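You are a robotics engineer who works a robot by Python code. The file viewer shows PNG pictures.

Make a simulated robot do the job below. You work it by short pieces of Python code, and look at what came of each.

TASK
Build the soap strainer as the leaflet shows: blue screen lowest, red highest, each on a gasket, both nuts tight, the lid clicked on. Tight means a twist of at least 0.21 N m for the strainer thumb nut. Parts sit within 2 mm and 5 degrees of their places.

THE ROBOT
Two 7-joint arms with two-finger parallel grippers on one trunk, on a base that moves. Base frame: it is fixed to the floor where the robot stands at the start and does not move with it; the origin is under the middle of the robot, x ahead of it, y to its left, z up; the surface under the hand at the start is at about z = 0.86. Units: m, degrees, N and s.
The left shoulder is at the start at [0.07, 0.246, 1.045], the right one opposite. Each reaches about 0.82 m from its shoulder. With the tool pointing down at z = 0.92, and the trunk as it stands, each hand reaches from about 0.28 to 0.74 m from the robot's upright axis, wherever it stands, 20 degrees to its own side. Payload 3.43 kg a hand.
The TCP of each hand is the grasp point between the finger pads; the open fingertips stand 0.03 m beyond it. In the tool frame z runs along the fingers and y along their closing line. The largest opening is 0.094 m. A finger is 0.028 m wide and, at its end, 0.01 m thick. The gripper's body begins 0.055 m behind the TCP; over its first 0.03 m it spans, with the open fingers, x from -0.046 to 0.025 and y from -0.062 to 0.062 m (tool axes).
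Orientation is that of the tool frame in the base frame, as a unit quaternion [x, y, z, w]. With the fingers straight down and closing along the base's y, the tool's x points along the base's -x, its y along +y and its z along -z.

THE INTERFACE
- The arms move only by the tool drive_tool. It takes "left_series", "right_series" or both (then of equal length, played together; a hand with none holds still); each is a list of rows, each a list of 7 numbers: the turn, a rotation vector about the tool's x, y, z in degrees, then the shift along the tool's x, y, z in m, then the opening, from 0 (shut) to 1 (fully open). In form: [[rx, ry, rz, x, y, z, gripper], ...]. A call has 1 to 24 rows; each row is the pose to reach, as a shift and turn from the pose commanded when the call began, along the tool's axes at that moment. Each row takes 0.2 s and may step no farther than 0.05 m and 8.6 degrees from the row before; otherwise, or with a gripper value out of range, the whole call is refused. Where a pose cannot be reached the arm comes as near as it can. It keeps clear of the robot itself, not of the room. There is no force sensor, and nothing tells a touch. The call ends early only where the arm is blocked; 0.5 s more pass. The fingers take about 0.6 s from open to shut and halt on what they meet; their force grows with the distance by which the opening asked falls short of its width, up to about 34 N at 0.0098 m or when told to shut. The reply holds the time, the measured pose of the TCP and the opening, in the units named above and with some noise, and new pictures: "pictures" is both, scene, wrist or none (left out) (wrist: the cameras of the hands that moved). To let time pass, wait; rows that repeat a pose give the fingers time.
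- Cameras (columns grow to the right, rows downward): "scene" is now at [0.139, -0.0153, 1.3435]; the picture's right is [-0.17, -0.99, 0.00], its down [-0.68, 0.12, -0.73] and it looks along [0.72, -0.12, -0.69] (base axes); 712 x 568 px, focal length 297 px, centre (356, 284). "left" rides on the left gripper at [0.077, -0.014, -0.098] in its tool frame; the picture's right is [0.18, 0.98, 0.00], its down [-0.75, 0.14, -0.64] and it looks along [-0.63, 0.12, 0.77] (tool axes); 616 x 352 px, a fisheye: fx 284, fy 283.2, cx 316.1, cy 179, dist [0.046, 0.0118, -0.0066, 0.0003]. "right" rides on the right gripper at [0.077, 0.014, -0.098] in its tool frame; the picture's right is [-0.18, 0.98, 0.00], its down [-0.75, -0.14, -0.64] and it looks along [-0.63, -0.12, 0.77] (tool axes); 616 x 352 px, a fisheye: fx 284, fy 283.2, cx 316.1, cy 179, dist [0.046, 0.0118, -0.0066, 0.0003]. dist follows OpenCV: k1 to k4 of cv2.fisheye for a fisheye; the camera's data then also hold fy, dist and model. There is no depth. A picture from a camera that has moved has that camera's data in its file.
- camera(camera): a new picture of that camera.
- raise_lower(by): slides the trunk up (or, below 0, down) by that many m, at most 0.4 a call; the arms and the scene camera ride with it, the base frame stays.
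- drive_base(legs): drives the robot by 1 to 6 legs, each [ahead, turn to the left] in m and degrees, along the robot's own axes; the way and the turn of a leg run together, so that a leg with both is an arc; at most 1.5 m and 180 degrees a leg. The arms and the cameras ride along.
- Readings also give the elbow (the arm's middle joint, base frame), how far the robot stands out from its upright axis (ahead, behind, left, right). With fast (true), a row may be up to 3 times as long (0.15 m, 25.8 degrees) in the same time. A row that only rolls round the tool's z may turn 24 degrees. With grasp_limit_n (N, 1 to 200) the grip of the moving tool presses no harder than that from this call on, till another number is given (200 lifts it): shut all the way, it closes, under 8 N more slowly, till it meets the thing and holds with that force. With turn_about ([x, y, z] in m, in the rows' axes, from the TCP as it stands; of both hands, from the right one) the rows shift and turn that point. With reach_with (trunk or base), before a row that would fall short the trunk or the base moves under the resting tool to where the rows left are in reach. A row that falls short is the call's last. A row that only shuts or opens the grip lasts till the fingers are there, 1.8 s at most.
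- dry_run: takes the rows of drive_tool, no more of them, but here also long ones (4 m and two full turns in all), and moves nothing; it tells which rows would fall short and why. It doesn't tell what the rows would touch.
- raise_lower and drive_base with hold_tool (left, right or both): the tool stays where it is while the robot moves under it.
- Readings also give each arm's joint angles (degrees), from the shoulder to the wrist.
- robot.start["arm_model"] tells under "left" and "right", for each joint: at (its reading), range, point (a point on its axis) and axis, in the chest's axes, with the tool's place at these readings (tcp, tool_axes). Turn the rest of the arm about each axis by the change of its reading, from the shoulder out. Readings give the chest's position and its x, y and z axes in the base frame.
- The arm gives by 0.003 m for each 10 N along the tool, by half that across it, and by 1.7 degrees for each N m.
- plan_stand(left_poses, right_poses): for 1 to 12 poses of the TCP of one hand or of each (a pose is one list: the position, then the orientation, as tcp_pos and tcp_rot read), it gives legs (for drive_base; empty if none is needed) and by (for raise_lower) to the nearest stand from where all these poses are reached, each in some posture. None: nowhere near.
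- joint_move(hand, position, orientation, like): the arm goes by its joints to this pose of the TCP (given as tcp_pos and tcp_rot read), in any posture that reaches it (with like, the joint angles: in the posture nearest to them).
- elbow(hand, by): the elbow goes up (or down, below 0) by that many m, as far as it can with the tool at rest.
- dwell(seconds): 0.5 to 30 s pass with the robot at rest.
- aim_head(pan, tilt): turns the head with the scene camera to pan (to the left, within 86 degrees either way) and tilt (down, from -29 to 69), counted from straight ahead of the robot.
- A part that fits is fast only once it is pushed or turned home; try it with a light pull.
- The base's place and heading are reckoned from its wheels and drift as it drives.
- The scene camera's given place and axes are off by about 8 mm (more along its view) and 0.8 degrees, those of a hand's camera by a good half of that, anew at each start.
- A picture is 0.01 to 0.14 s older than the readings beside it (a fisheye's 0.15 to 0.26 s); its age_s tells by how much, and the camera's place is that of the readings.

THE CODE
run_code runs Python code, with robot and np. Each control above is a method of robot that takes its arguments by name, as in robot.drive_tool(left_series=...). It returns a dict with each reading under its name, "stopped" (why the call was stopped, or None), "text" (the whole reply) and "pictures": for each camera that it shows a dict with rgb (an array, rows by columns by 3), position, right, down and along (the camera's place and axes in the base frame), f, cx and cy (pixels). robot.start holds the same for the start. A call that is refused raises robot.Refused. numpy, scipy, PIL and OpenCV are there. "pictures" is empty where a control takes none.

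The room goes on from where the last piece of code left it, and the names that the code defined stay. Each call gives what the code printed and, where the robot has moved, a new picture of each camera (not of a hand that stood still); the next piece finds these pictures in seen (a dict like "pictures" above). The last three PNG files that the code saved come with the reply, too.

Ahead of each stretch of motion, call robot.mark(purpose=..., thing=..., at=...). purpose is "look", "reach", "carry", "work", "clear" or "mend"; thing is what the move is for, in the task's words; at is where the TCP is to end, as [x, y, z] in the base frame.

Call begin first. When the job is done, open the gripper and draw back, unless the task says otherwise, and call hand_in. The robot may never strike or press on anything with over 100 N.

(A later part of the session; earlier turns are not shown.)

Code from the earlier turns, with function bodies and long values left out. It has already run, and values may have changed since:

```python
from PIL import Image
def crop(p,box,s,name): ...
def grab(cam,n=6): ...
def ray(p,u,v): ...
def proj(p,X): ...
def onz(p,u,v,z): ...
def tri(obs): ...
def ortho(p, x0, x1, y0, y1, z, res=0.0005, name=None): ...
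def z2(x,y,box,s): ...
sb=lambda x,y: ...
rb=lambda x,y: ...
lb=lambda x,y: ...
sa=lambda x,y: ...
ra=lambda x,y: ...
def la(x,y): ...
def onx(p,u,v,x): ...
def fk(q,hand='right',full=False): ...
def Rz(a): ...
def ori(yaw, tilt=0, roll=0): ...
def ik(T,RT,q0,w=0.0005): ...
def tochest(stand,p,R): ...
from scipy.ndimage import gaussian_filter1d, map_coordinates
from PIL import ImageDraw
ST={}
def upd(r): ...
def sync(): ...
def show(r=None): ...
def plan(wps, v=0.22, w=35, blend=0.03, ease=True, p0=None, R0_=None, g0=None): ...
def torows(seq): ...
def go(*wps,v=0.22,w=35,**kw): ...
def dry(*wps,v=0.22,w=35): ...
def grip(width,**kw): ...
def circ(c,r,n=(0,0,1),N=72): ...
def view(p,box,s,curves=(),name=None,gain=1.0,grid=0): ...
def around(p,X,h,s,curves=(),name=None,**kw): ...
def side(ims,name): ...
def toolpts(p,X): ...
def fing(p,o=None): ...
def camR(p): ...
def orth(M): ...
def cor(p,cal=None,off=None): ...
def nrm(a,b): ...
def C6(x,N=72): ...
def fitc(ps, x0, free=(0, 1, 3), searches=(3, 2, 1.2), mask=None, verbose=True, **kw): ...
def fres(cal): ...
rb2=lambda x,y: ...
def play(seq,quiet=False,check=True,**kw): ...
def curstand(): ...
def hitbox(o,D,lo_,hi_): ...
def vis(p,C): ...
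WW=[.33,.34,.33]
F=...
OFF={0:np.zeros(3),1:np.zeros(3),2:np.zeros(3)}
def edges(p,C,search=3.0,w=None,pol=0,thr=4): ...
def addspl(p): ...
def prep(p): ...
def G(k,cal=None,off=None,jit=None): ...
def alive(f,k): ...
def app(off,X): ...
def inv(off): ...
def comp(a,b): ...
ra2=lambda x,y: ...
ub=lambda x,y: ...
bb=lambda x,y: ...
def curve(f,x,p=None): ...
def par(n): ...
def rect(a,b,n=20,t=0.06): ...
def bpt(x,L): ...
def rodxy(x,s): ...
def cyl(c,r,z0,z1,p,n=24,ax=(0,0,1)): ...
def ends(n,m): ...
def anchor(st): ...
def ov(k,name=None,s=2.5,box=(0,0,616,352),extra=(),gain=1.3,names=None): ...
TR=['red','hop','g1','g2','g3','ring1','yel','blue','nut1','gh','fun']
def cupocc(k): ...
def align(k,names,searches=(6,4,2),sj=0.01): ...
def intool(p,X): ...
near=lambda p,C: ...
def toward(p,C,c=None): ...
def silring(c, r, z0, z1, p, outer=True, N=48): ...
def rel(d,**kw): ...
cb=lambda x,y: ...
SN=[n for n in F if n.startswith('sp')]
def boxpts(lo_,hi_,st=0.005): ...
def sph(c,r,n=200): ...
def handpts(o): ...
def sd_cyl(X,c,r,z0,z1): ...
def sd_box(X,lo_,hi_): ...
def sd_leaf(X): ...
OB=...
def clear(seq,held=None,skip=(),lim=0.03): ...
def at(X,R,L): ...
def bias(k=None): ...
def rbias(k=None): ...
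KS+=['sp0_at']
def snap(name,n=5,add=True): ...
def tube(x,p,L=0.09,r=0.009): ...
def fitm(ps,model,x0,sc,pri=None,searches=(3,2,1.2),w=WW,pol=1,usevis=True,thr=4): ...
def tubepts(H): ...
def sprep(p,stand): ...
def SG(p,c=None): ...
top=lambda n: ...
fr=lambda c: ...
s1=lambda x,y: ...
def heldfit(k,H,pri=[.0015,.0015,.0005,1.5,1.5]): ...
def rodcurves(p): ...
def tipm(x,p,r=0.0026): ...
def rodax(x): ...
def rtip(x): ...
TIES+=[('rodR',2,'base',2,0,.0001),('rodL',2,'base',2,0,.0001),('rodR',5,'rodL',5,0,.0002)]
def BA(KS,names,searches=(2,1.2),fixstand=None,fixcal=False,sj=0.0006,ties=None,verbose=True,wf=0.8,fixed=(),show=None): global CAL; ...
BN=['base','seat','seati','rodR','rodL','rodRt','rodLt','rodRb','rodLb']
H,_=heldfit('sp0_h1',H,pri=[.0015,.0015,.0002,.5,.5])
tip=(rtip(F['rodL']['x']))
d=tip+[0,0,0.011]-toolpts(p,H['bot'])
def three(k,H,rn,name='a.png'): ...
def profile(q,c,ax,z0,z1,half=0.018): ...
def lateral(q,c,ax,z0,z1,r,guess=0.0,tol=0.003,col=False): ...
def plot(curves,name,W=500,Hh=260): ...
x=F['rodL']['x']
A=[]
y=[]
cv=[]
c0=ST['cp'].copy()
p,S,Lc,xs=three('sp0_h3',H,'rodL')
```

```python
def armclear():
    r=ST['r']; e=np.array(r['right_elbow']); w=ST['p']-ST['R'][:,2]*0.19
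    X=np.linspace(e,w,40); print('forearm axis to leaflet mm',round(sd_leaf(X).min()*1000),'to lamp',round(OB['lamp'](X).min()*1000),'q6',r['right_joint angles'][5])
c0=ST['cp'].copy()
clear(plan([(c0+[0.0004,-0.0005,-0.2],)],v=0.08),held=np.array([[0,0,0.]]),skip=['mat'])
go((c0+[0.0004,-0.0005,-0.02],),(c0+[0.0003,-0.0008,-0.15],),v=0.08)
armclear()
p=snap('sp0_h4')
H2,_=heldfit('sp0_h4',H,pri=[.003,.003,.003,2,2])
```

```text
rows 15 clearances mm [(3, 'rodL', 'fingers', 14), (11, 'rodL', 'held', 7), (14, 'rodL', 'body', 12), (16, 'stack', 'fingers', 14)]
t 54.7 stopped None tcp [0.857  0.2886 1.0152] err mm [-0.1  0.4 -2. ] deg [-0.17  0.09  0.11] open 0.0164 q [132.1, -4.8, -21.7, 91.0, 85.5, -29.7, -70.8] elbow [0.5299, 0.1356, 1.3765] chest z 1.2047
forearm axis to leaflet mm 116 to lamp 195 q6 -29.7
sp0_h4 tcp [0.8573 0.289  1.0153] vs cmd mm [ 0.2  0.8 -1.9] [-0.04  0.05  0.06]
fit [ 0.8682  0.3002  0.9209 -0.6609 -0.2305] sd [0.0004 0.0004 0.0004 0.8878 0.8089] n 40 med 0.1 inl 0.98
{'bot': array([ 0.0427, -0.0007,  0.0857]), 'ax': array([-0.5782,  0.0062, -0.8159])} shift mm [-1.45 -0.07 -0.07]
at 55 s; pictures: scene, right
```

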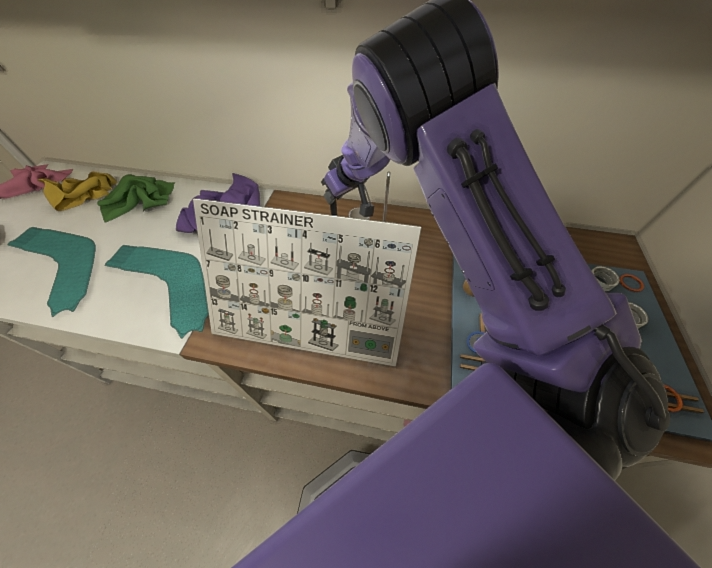

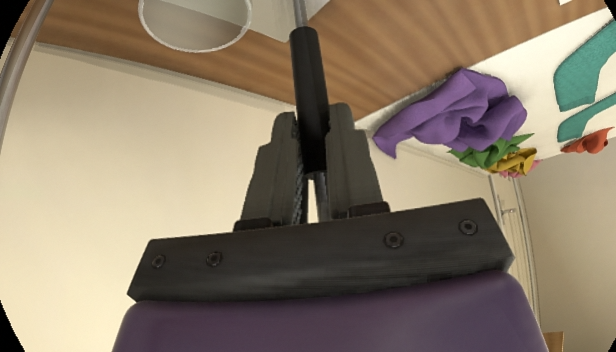

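```python
Hs={'bot':H['bot']+H['ax']*0.005,'ax':H['ax']}
H2,x=heldfit('sp0_h4',Hs,pri=[.003,.003,.003,1,1])
F['cupt']['pol']=-1
align('sp0_h4',['base','rodL','rodR','cupt'],searches=(3,2,1.2),sj=0.002)
p=G('sp0_h4'); B=toolpts(p,H2['bot']); print(B)
ov('sp0_h4','a.png',4,(0,0,400,240),extra=[c[m] for c,m in tube(np.r_[B,0,0],p,0.0902,0.0088)],names=['rodL','rodR','base','cupt'],gain=1.4);
```

```text
fit [ 0.8675  0.2996  0.9258 -0.1286  0.3288] sd [0.0002 0.0002 0.0003 0.6367 0.5822] n 54 med 0.11 inl 1.0
{'bot': array([ 0.0406, -0.0006,  0.0811]), 'ax': array([-0.5891,  0.0058, -0.808 ])} shift mm [-0.62 -0.02 -0.54]
align sp0_h4 [-0.9  1.1  0.1] [('base', 14, 0.1), ('rodL', 17, 0.3)]
[0.8666 0.3007 0.9259]
at 55 s; pictures: a.png
```

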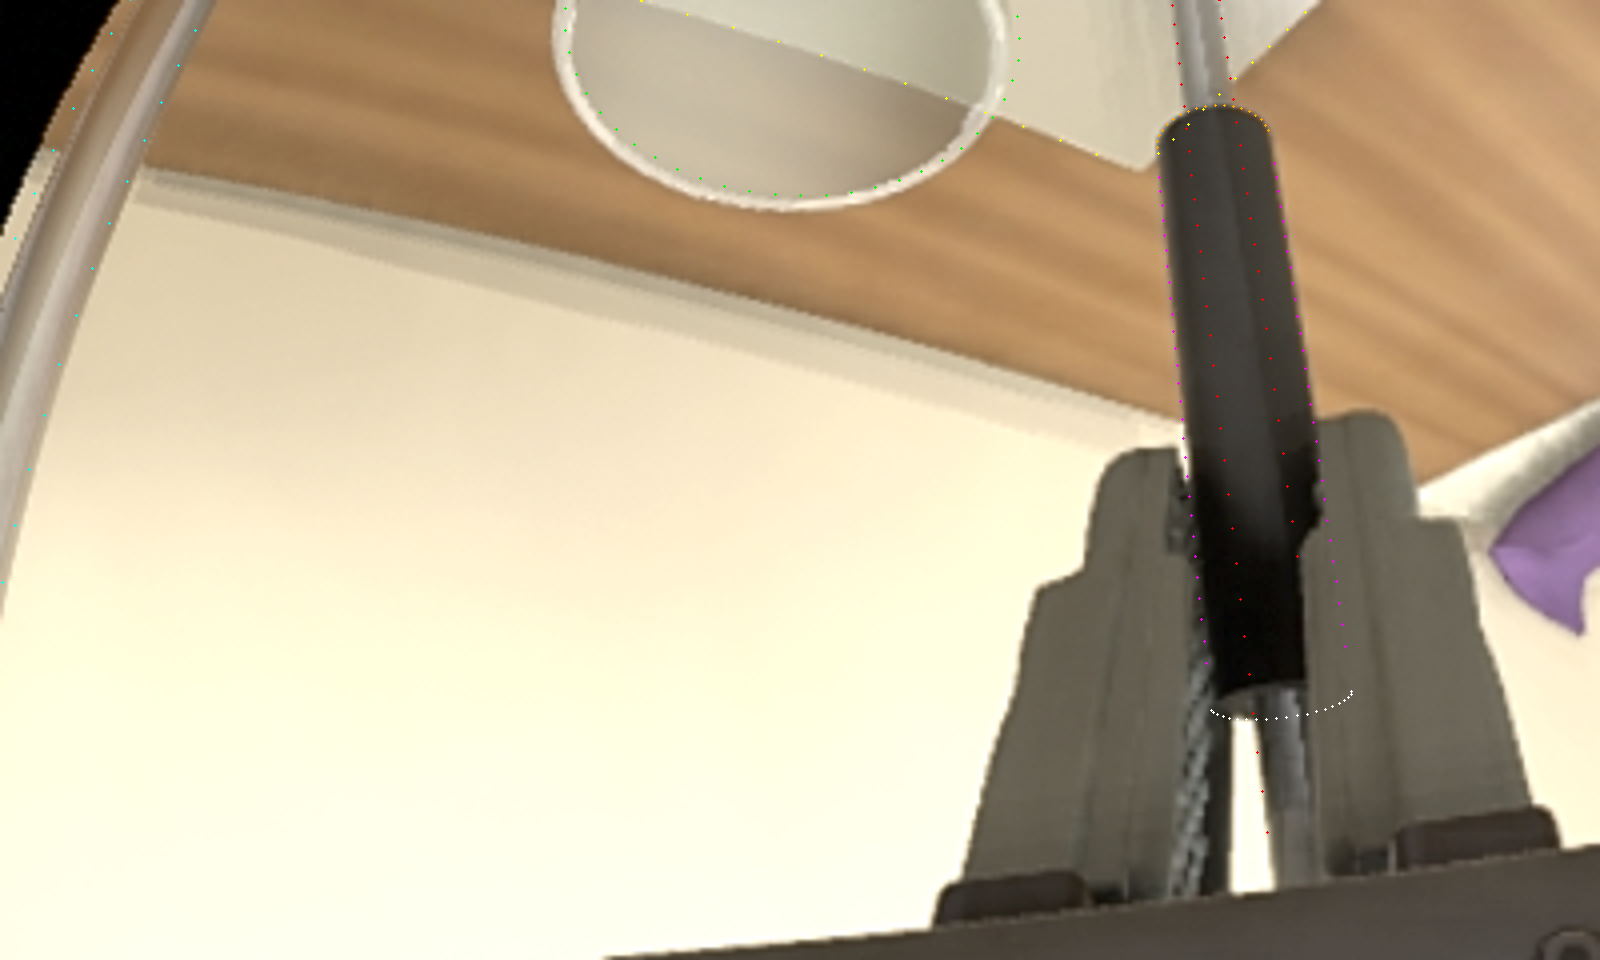

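```python
c0=ST['cp'].copy()
go((c0+[0.0002,0,-0.054],),v=0.06); armclear()
robot.mark(purpose='clear',thing='spacer',at=(ST['cp']-ST['cR'][:,2]*0.05).tolist())
grip(0.03)
p=snap('sp0_rel')
align('sp0_rel',['base','rodL','rodR','seat'],searches=(3,2,1.2),sj=0.002)
p=G('sp0_rel')
x=fitm(p,lambda x,p:tube(x,p,0.0902,0.0088),np.r_[F['rodL']['x'][:3],0,0],[1e-3]*3+[1,1],pri=[.001,.001,.003,.5,.5])
ov('sp0_rel','a.png',4,(60,0,420,240),extra=[c[m] for c,m in tube(x,p,0.0902,0.0088)],names=['rodL','rodR','base','cupt','seat'],gain=1.4);
```

```text
t 56.5 stopped None tcp [0.857  0.2881 0.9627] err mm [-0.3 -0.1 -0.5] deg [-0.08  0.25  0.05] open 0.0164 q [126.2, -0.2, -17.6, 89.3, 92.8, -23.8, -84.5] elbow [0.5569, 0.1335, 1.3514] chest z 1.2057
forearm axis to leaflet mm 82 to lamp 212 q6 -23.8
t 57.1 stopped None tcp [0.8572 0.288  0.9623] err mm [-0.1 -0.2 -0.9] deg [-0.08  0.25  0.05] open 0.0305 q [126.2, -0.2, -17.6, 89.3, 92.8, -23.8, -84.6] elbow [0.5569, 0.1335, 1.3514] chest z 1.2056
sp0_rel tcp [0.8573 0.2885 0.9623] vs cmd mm [ 0.1  0.3 -0.9] [ 0.02  0.15 -0.03]
align sp0_rel [-1.1 -0.1 -1.5] [('base', 20, 0.09)]
fit [ 0.8667  0.2997  0.8715 -0.0969 -0.0397] sd [0.0002 0.0002 0.0002 0.302  0.2795] n 93 med 0.1 inl 1.0
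at 57 s; pictures: scene, right, a.png
```

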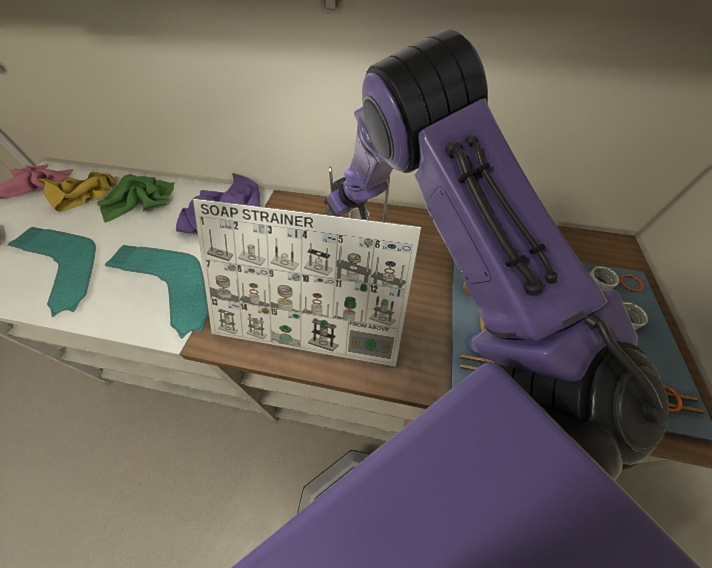

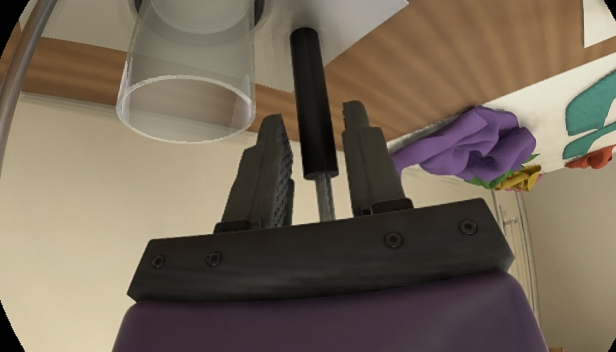

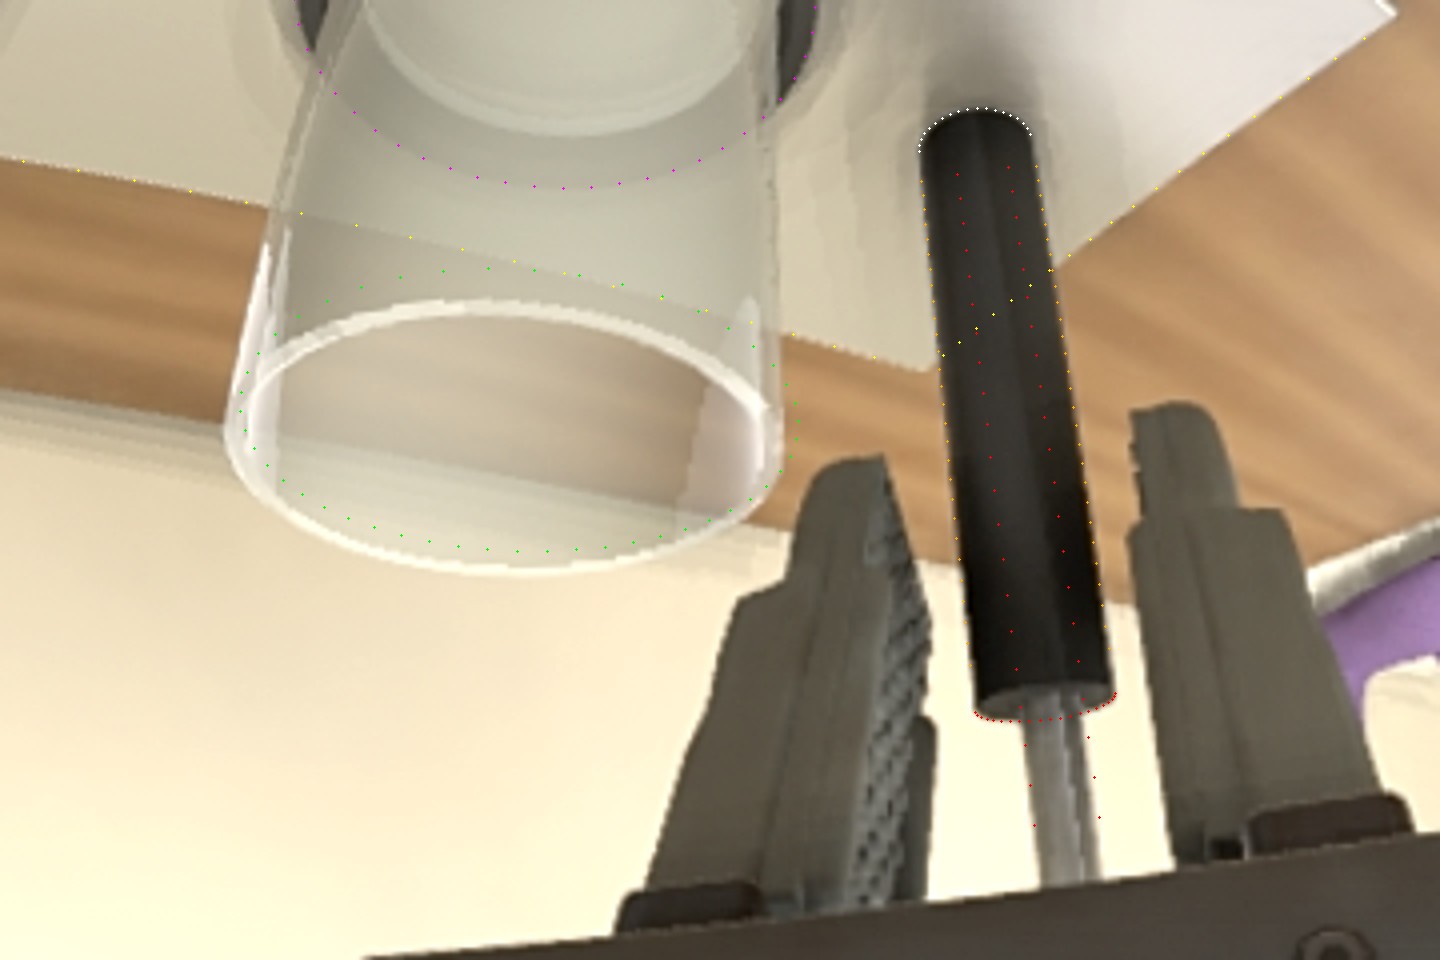

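```python
F['lsp']=dict(x=np.r_[x[:2],0.8706,0.0088,0.0902],sc=[1e-3]*5,sil=True,fn=F['sp1']['fn'],w=WW,pol=1,mask=F['sp1']['mask'],pri={3:(0.0088,0.0001),4:(0.0902,0.0002)},t0='sp0_rel')
for s in 'bt': F['lsp'+s]=dict(F['sp1'+s],link='lsp',t0='sp0_rel')
TIES+=[('lsp',2,'base',2,0,.0002)]
F['cupt']['x']=fitc([G(k) for k in('base5','base6','sp0_rel','sp0_h4')],[0.8665,0.2325,0.9428,0.028,0,0],free=(0,1,2,3,4,5),mask=vis,thr=2,w=WW,pol=-1,searches=(3,2,1.2))
F['rodL']['t1']='sp0_h1';F['rodLb']['t1']='sp0_h1'
LN=['lsp','lspb','lspt','cupt']
BA(KS,TR+BN+SN+LN,searches=(1.5,1.2),show=['sp1','base','rodR','rodL','lsp','cupt'],verbose=6)
OB['lsp']=lambda X:sd_cyl(X,F['lsp']['x'],.009,.86,0.961)
Lg=[0,0,0.024]; cr=np.r_[F['sp1']['x'][:2],0.870+0.0765]; Rg=ori(20,36); b=np.array([0,0.0005,-0.0022])
pre=at(cr,Rg,[0,0,0.06])-b
c0=ST['cp'].copy()
seq=plan([(c0-ST['cR'][:,2]*0.04,None,None,0.12),([0.825,0.245,1.12],),([0.815,0.08,1.125],ori(38,36)),(pre+[0,0.01,0.05],Rg,0.032),(pre,None,None,0.15)],v=0.27); clear(seq)
print(robot.dry_run(right_series=torows(seq))['text'])
```

```text
[ 0.8654  0.2324  0.9434  0.0275 -0.2011 -0.2881] n 203 med 0.2 inl 0.81
CAL [-0.0005 -0.0007 -0.0029 -0.1819 -0.543   0.0024] sd [0.0002 0.0002 0.0003 0.0378 0.045  0.0443] med 0.113
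{0: array([-0.0005, -0.0194, -1.6615]), 1: array([-0.0003, -0.0192, -1.7474])}
  sp0_grip2 jit mm [ 0.6 -0.6 -0.4] [-0.02  0.01 -0.03] true-cmd [-0.4  0.9 -2.2] n 473
  sp0_h1 jit mm [-0.5 -0.1 -0.5] [-0.    0.01  0.  ] true-cmd [-0.3  2.7 -1.4] n 18
  sp0_h2 jit mm [0. 0. 0.] [0. 0. 0.] true-cmd [ 0.9  1.6 -1.8] n 0
  sp0_h3 jit mm [0. 0. 0.] [0. 0. 0.] true-cmd [ 0.3  1.7 -0.7] n 0
  sp0_h4 jit mm [-0.3  0.6  0.3] [0.01 0.01 0.  ] true-cmd [-0.1  1.4 -1.6] n 43
  sp0_rel jit mm [-0.9 -0.4 -1.1] [ 0.01  0.   -0.01] true-cmd [-0.8 -0.1 -2. ] n 129
  sp1 [ 0.8097 -0.1272  0.8703  0.0088  0.0902] sd mm [0.5 0.3 0.5] []
  base [ 0.8668  0.2319  0.8709 -0.221   0.0598  0.0999  0.0682  0.004   0.2075] sd mm [0.3 0.3 0.4] []
  rodR [ 0.8666  0.1639  0.8709 -0.0002  0.0001  0.2056] sd mm [0.4 0.3 0.4] [('sp0_at', 'rodRb', 0.5), ('sp0_grip', 'rodRb', 0.61), ('sp0_grip2', 'rodRb', 0.61)]
  rodL [0.8671 0.3006 0.871  0.0005 0.0013 0.2057] sd mm [0.4 0.5 0.4] [('start', 'rodL', 0.7)]
  lsp [0.8675 0.3    0.8709 0.0089 0.0902] sd mm [0.5 0.4 0.4] []
  cupt [ 0.8655  0.2319  0.9438  0.0273 -0.5562 -0.2945] sd mm [0.3 0.3 0.4] [('sp0_grip2', 'cupt', 0.49)]
rows 15 clearances mm [(6, 'lsp', 'fingers', 1), (10, 'rodL', 'fingers', 1), (10, 'stack', 'fingers', 0), (17, 'rodL', 'body', 0), (19, 'sp2', 'fingers', 14), (20, 'leaflet', 'cam', 4), (22, 'sp1', 'fingers', 14), (25, 'rodR', 'fingers', 6), (29, 'rodR', 'body', 3)]
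every row is in reach
at 57 s; pictures: scene
```

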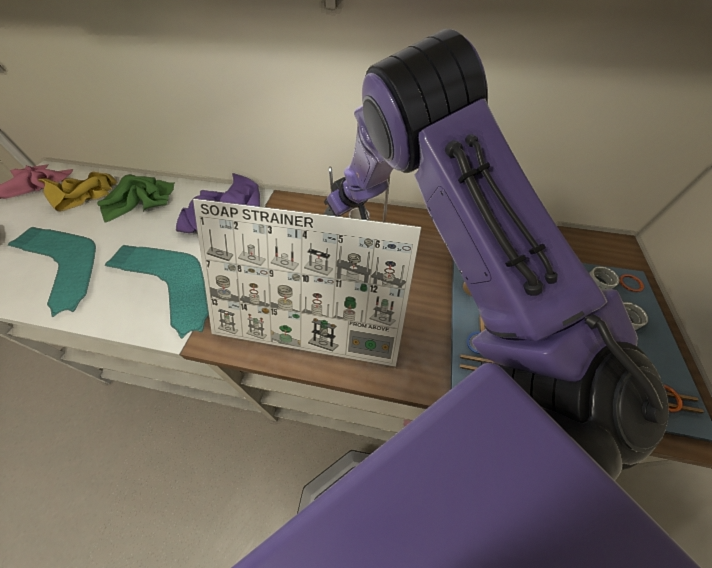

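```python
ps=[G(k) for k in('start','cup_pre','cup_at')]
c=app(OFF[0],[0.600,-0.4415,0.943])
xt=fitc(ps,np.r_[c,0.0274],free=(0,1,2,3),searches=(4,3,2,1.2),thr=2,w=WW,pol=-1,mask=vis)
xt2=fitc(ps,np.r_[xt[:3],0.0274],free=(0,1,2),searches=(2,1.2),thr=2,w=WW,pol=-1,mask=vis)
xb=fitc(ps[1:],[xt2[0],xt2[1],0.8703,0.027],free=(3,),searches=(2,1.2),thr=2,w=WW,pol=-1,mask=lambda p,C:toward(p,C)>0.2)
side([around(ps[2],xt2[:3]-[0,0,.02],75,5,[C6(xt2),C6(xb)],gain=1.4),around(ps[1],xt2[:3]-[0,0,.02],50,7.5,[C6(xt2),C6(xb)],gain=1.4)],'a.png')
```

```text
[ 0.5868 -0.459   0.9415  0.0276  0.      0.    ] n 199 med 0.18 inl 0.91
[ 0.5863 -0.4589  0.9423  0.0274  0.      0.    ] n 197 med 0.19 inl 0.91
[ 0.5863 -0.4589  0.8703  0.0272  0.      0.    ] n 40 med 0.43 inl 0.65
at 57 s; pictures: a.png
```

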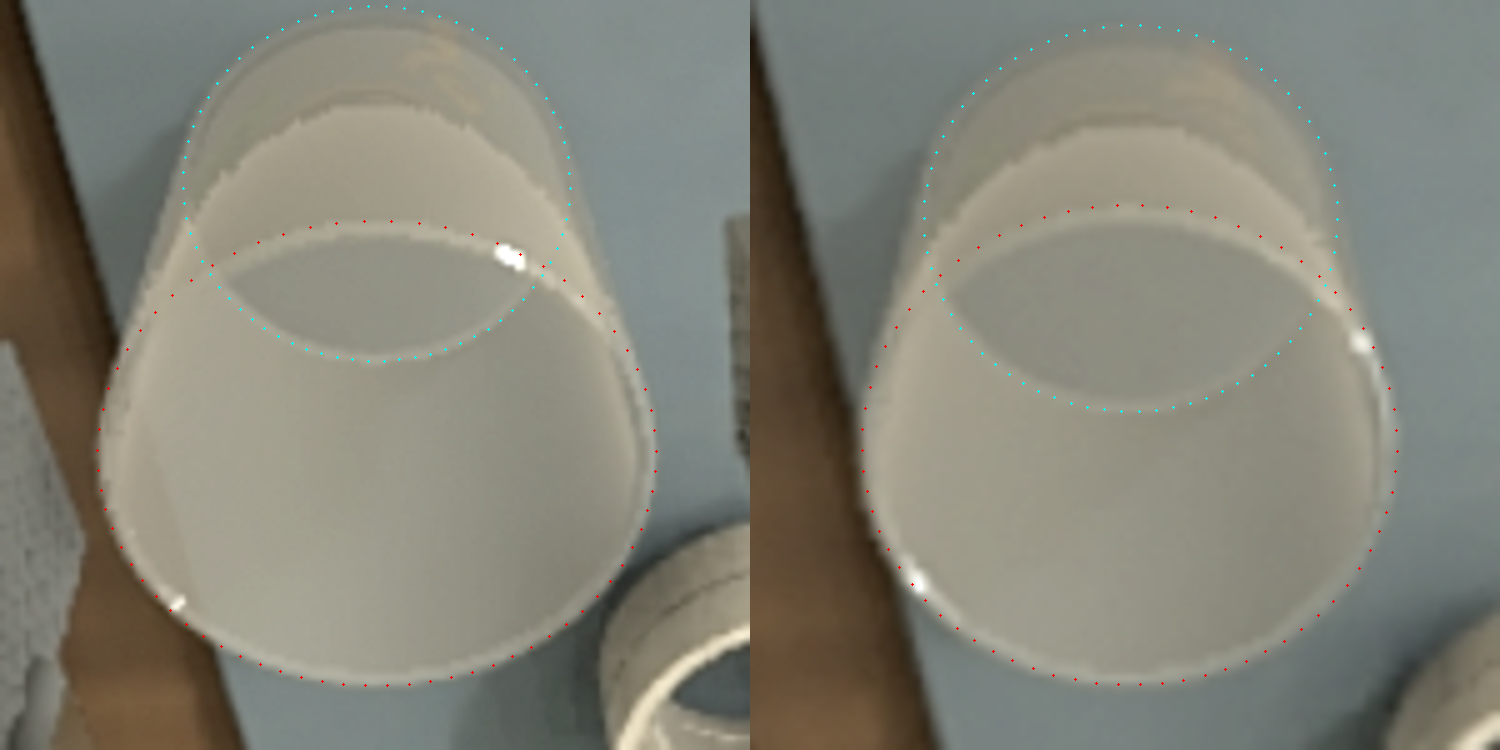

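```python
s1_,s2_=seq[:6],seq[6:]
robot.mark(purpose='reach',thing='spacer',at=at(cr,Rg,Lg).tolist())
play(seq)
def tray_names(): return [n for n in TR+SN if 't1' not in F[n]]
def relocate(k,names=None,searches=(5,3,2,1.2)):
    align(k,names or tray_names()+['base','rodR'],searches=searches,sj=0.002); return G(k)
p=snap('sp1_pre'); p=relocate('sp1_pre')
cr=np.r_[F['sp1']['x'][:2],0.8703+0.0765]
d=at(cr,Rg,Lg)-p['tp']; print(d)
seq=plan([(ST['cp']+d,)],v=0.06); clear(seq); play(seq)
p=snap('sp1_at'); p=relocate('sp1_at'); print('axis in tool',intool(p,cr))
```

```text
Traceback (most recent call last):
  File "code55", line 4, in <module>
    play(seq)
    ~~~~^^^^^
  File "code16", line 9, in play
    r=robot.drive_tool(right_series=torows(s),**kw); upd(r)
Refused: row 7 steps farther than a row can; nothing moved
at 57 s; pictures: scene
```

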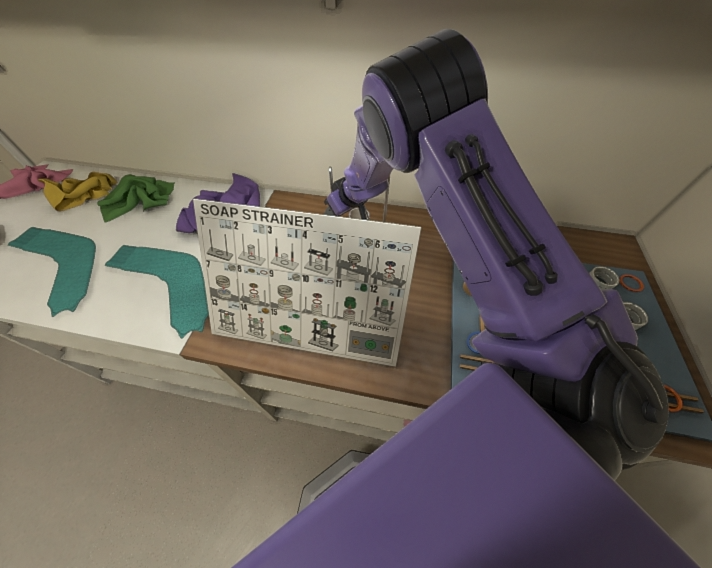

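```python
seq=plan([(c0-ST['cR'][:,2]*0.04,None,None,0.12),([0.828,0.25,1.122],),([0.818,0.08,1.128],ori(38,36)),(pre+[0,0.01,0.05],Rg,0.032),(pre,None,None,0.15)],v=0.23); clear(seq)
play(seq)
def tray_names(): return [n for n in TR+SN if 't1' not in F[n]]
def relocate(k,names=None,searches=(5,3,2,1.2)):
    align(k,names or tray_names()+['base','rodR'],searches=searches,sj=0.002); return G(k)
p=snap('sp1_pre'); p=relocate('sp1_pre')
cr=np.r_[F['sp1']['x'][:2],0.8703+0.0765]
d=at(cr,Rg,Lg)-p['tp']; print(d)
seq=plan([(ST['cp']+d,)],v=0.06); clear(seq); play(seq)
p=snap('sp1_at'); p=relocate('sp1_at'); print('axis in tool',intool(p,cr))
```

```text
rows 17 clearances mm [(6, 'lsp', 'fingers', 1), (10, 'rodL', 'fingers', 1), (10, 'stack', 'fingers', 0), (17, 'rodL', 'body', 0), (19, 'sp2', 'fingers', 16), (22, 'sp1', 'fingers', 16), (23, 'leaflet', 'cam', 4), (26, 'rodR', 'fingers', 6), (29, 'rodR', 'body', 3)]
t 61.0 stopped None tcp [ 0.7757 -0.1401  0.9965] err mm [-0.9 -0.4 -0.7] deg [ 0.1  -0.08  0.25] open 0.0317 q [150.5, 19.9, -65.4, 125.4, 113.9, -47.6, -117.9] elbow [0.5528, -0.0288, 1.4264] chest z 1.2027
sp1_pre tcp [ 0.7764 -0.1395  0.997 ] vs cmd mm [-0.2  0.2 -0.2] [ 0.07 -0.19  0.26]
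align sp1_pre [ 0.8  0.4 -0.7] [('g1', 22, 0.65), ('fun', 15, 0.1), ('sp1', 44, 0.11), ('sp1b', 17, 0.1), ('sp1t', 16, 0.1), ('sp2', 44, 0.1), ('sp2b', 17, 0.1), ('sp2t', 16, 0.15), ('sp3', 44, 0.1), ('sp3b', 17, 0.09), ('sp3t', 16, 0.09), ('base', 60, 0.21), ('rodR', 67, 0.2)]
[ 0.0193  0.0072 -0.0301]
rows 5 clearances mm [(8, 'sp1', 'fingers', 2), (11, 'sp2', 'fingers', 4)]
t 62.4 stopped None tcp [ 0.7948 -0.1329  0.9656] err mm [-1.  -0.3 -1.5] deg [ 0.1  -0.08  0.25] open 0.0317 q [146.6, 24.9, -60.3, 121.0, 118.7, -45.3, -122.1] elbow [0.5782, -0.0341, 1.4069] chest z 1.2027
sp1_at tcp [ 0.7948 -0.1321  0.9659] vs cmd mm [-1.   0.5 -1.2] [ 0.15 -0.11  0.3 ]
align sp1_at [-0.3 -0.   1.7] [('g1', 16, 0.66), ('fun', 20, 0.11), ('sp1', 44, 0.2), ('sp1b', 17, 0.01), ('sp1t', 16, 0.1), ('sp2', 44, 0.1), ('sp2b', 18, 0.1), ('sp2t', 17, 0.1), ('sp3', 44, 0.1), ('sp3b', 18, 0.19), ('sp3t', 17, 0.1), ('base', 57, 0.19), ('rodR', 68, 0.2)]
axis in tool [-0.0006 -0.0007  0.0263]
at 62 s; pictures: scene, right
```

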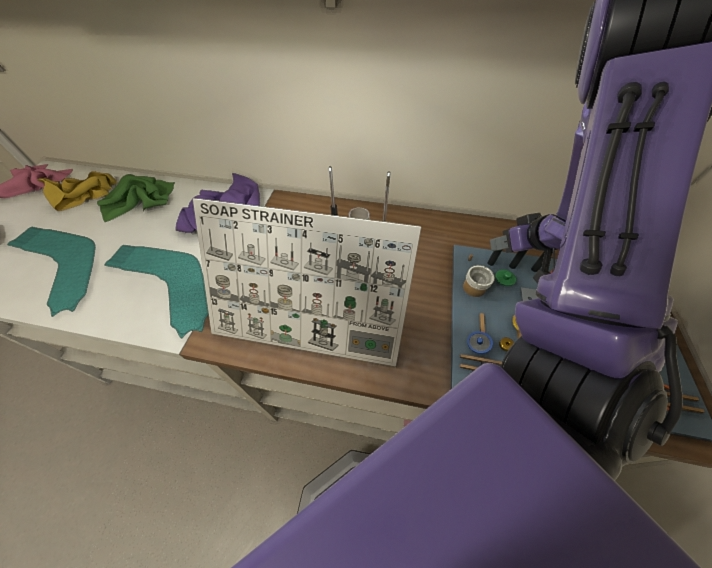

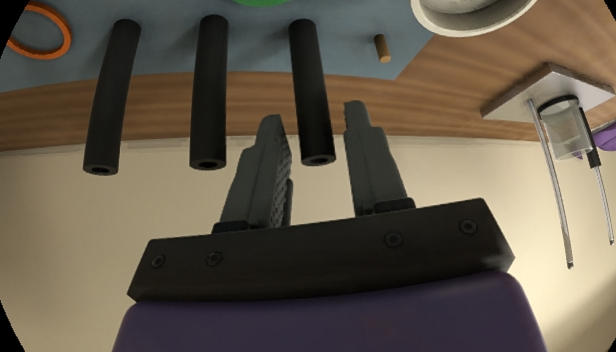

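```python
pc=ST['cp']+ST['cR']@[0,-0.0004,0.002]
play([(pc,ST['cR'],0.026/0.094),(pc,ST['cR'],0.0)],grasp_limit_n=10)
for n in('sp1','sp1b','sp1t'): F[n]['t1']='sp1_at'
p=snap('sp1_grip'); p=relocate('sp1_grip')
x=fitm(p,lambda x,p:tube(x,p,0.0902,0.0088),np.r_[F['sp1']['x'][:3],0,0],[1e-3]*3+[1,1],pri=[.001,.001,.0002,.4,.4])
H={'bot':intool(p,x[:3]),'ax':nrm(x[3],x[4])@p['tR']}; print(H)
assert 0.015<ST['o']<0.018
OB.pop('sp1')
Rp=ori(50,36); tip=rtip(F['rodR']['x']); b=np.array([0,0.001,-0.0012]); c0=ST['cp'].copy()
w1=at(tip+[-0.01,-0.035,0.011],Rp,H['bot'])-b
seq=plan([(c0+[0,0,0.06],None,None,0.12),(at([0.835,0.0,1.06],ori(36,36),H['bot']),ori(36,36)),(w1+[-0.003,-0.03,0.002],Rp),(w1,Rp,None,0.12)],v=0.22)
clear(seq,held=tubepts(H),skip=['mat'])
robot.mark(purpose='carry',thing='spacer',at=at(F['rodR']['x'][:3],Rp,H['bot']).tolist())
play(seq)
p=snap('sp1_h1'); H1,x=heldfit('sp1_h1',H,pri=[.0015,.0015,.0003,.5,.5])
ov('sp1_h1','a.png',8,(270,0,400,110),extra=[c[m] for c,m in tube(x,G('sp1_h1'),0.0902,0.0088)]+[circ(tip,0.0027,N=16)],names=['rodR'],gain=1.2);
```

```text
t 63.8 stopped None tcp [ 0.7981 -0.1316  0.9658] err mm [1.  1.  0.3] deg [ 0.2  -0.06 -0.07] open 0.0163 q [146.3, 25.2, -59.9, 120.6, 119.0, -44.9, -122.0] elbow [0.5788, -0.0337, 1.4053] chest z 1.2027
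sp1_grip tcp [ 0.7981 -0.1312  0.9655] vs cmd mm [ 1.   1.4 -0. ] [ 0.21 -0.11  0.03]
align sp1_grip [-0.6 -0.8 -1.5] [('g1', 14, 0.7), ('fun', 20, 0.11), ('sp2', 44, 0.1), ('sp2b', 18, 0.1), ('sp2t', 17, 0.1), ('sp3', 44, 0.1), ('sp3b', 18, 0.1), ('sp3t', 17, 0.1), ('base', 53, 0.19), ('rodR', 76, 0.21)]
fit [ 0.8097 -0.1273  0.8703  0.0662 -0.1954] sd [0.0002 0.0001 0.0001 0.3391 0.1866] n 63 med 0.1 inl 1.0
{'bot': array([ 0.0448, -0.0001,  0.0833]), 'ax': array([-0.5901, -0.0001, -0.8073])}
rows 12 clearances mm [(14, 'lid', 'held', 0), (16, 'lamp', 'wrist', 10), (19, 'sp2', 'fingers', 0), (29, 'rodR', 'held', 11)]
t 66.6 stopped None tcp [0.8505 0.118  1.1811] err mm [ 2.4 -0.2 -1.3] deg [-0.06  0.14 -0.24] open 0.0163 q [152.6, -7.8, -47.3, 103.3, 84.2, -62.7, -65.4] elbow [0.465, 0.0809, 1.4528] chest z 1.2031
sp1_h1 tcp [0.8497 0.1192 1.1815] vs cmd mm [ 1.6  1.  -0.9] [-0.07  0.26 -0.02]
fit [0.8577 0.1288 1.0878 0.3032 0.1604] sd [0.0002 0.0002 0.0002 0.3287 0.3294] n 62 med 0.1 inl 1.0
{'bot': array([ 0.0447, -0.0002,  0.0834]), 'ax': array([-0.5891,  0.0004, -0.808 ])} shift mm [-0.11 -0.07  0.03]
at 67 s; pictures: scene, right, a.png
```

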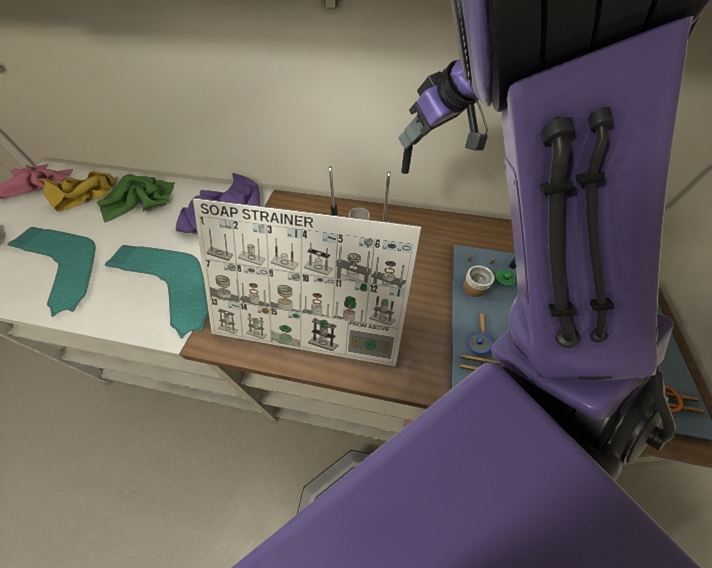

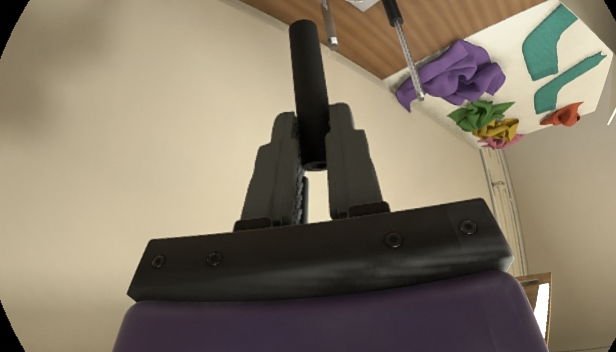

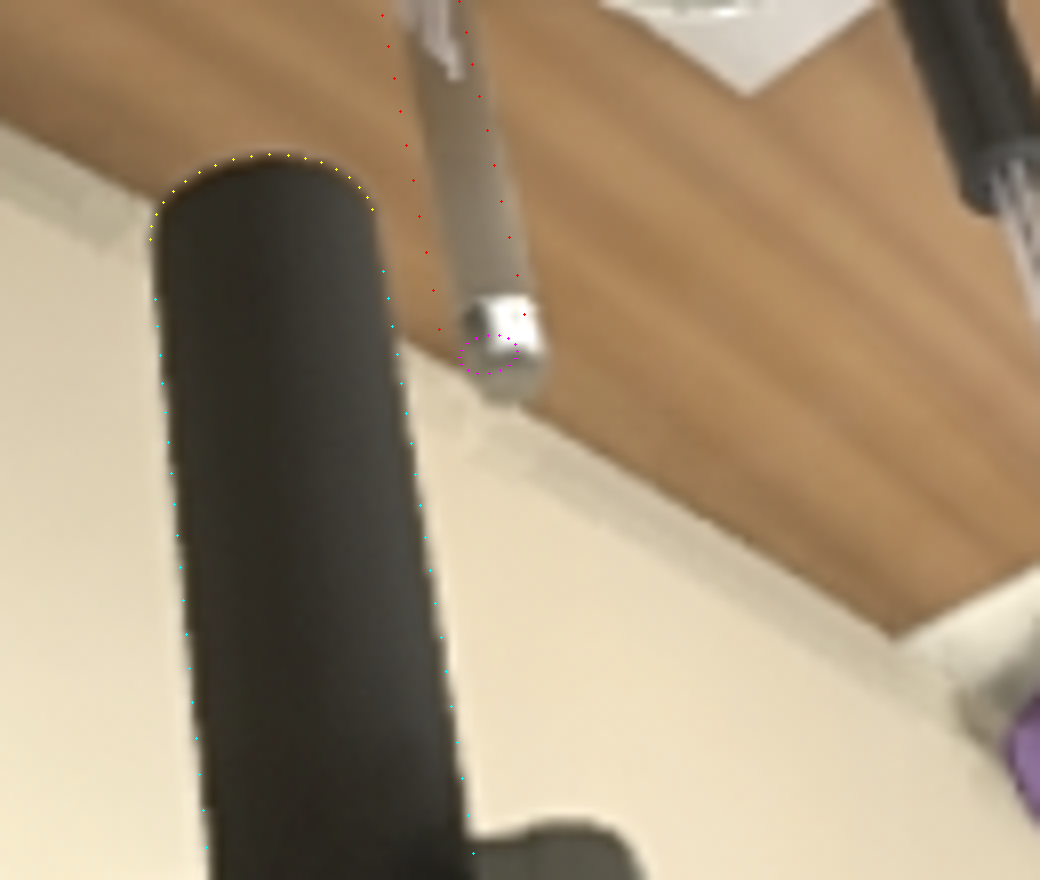

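```python
S5=SG(sprep(grab('scene',12),2))
p=G('sp1_h1')
side([ov('sp1_h1',None,16,(312,22,357,67),names=['rodR','rodRt'],gain=1),ov('sp1_h1',None,16,(398,72,443,117),names=['rodL','rodLt'],gain=1)],'a.png')
ov('sp1_h1','b.png',10,(310,0,440,60),names=['rodL','rodR','base','lsp','lspt','cupt'],gain=1.2)
xs=np.r_[toolpts(p,H['bot']),0,0]
view(S5,(370,135,425,200),16,[c[m] for c,m in tube(xs,S5)[:2]]+[cyl(F['rodR']['x'][:3],0.004,0.13,0.2,S5,12),circ(tip,0.0027,N=12)],'c.png',gain=1.2);
```

```text
at 67 s; pictures: a.png, b.png, c.png
```

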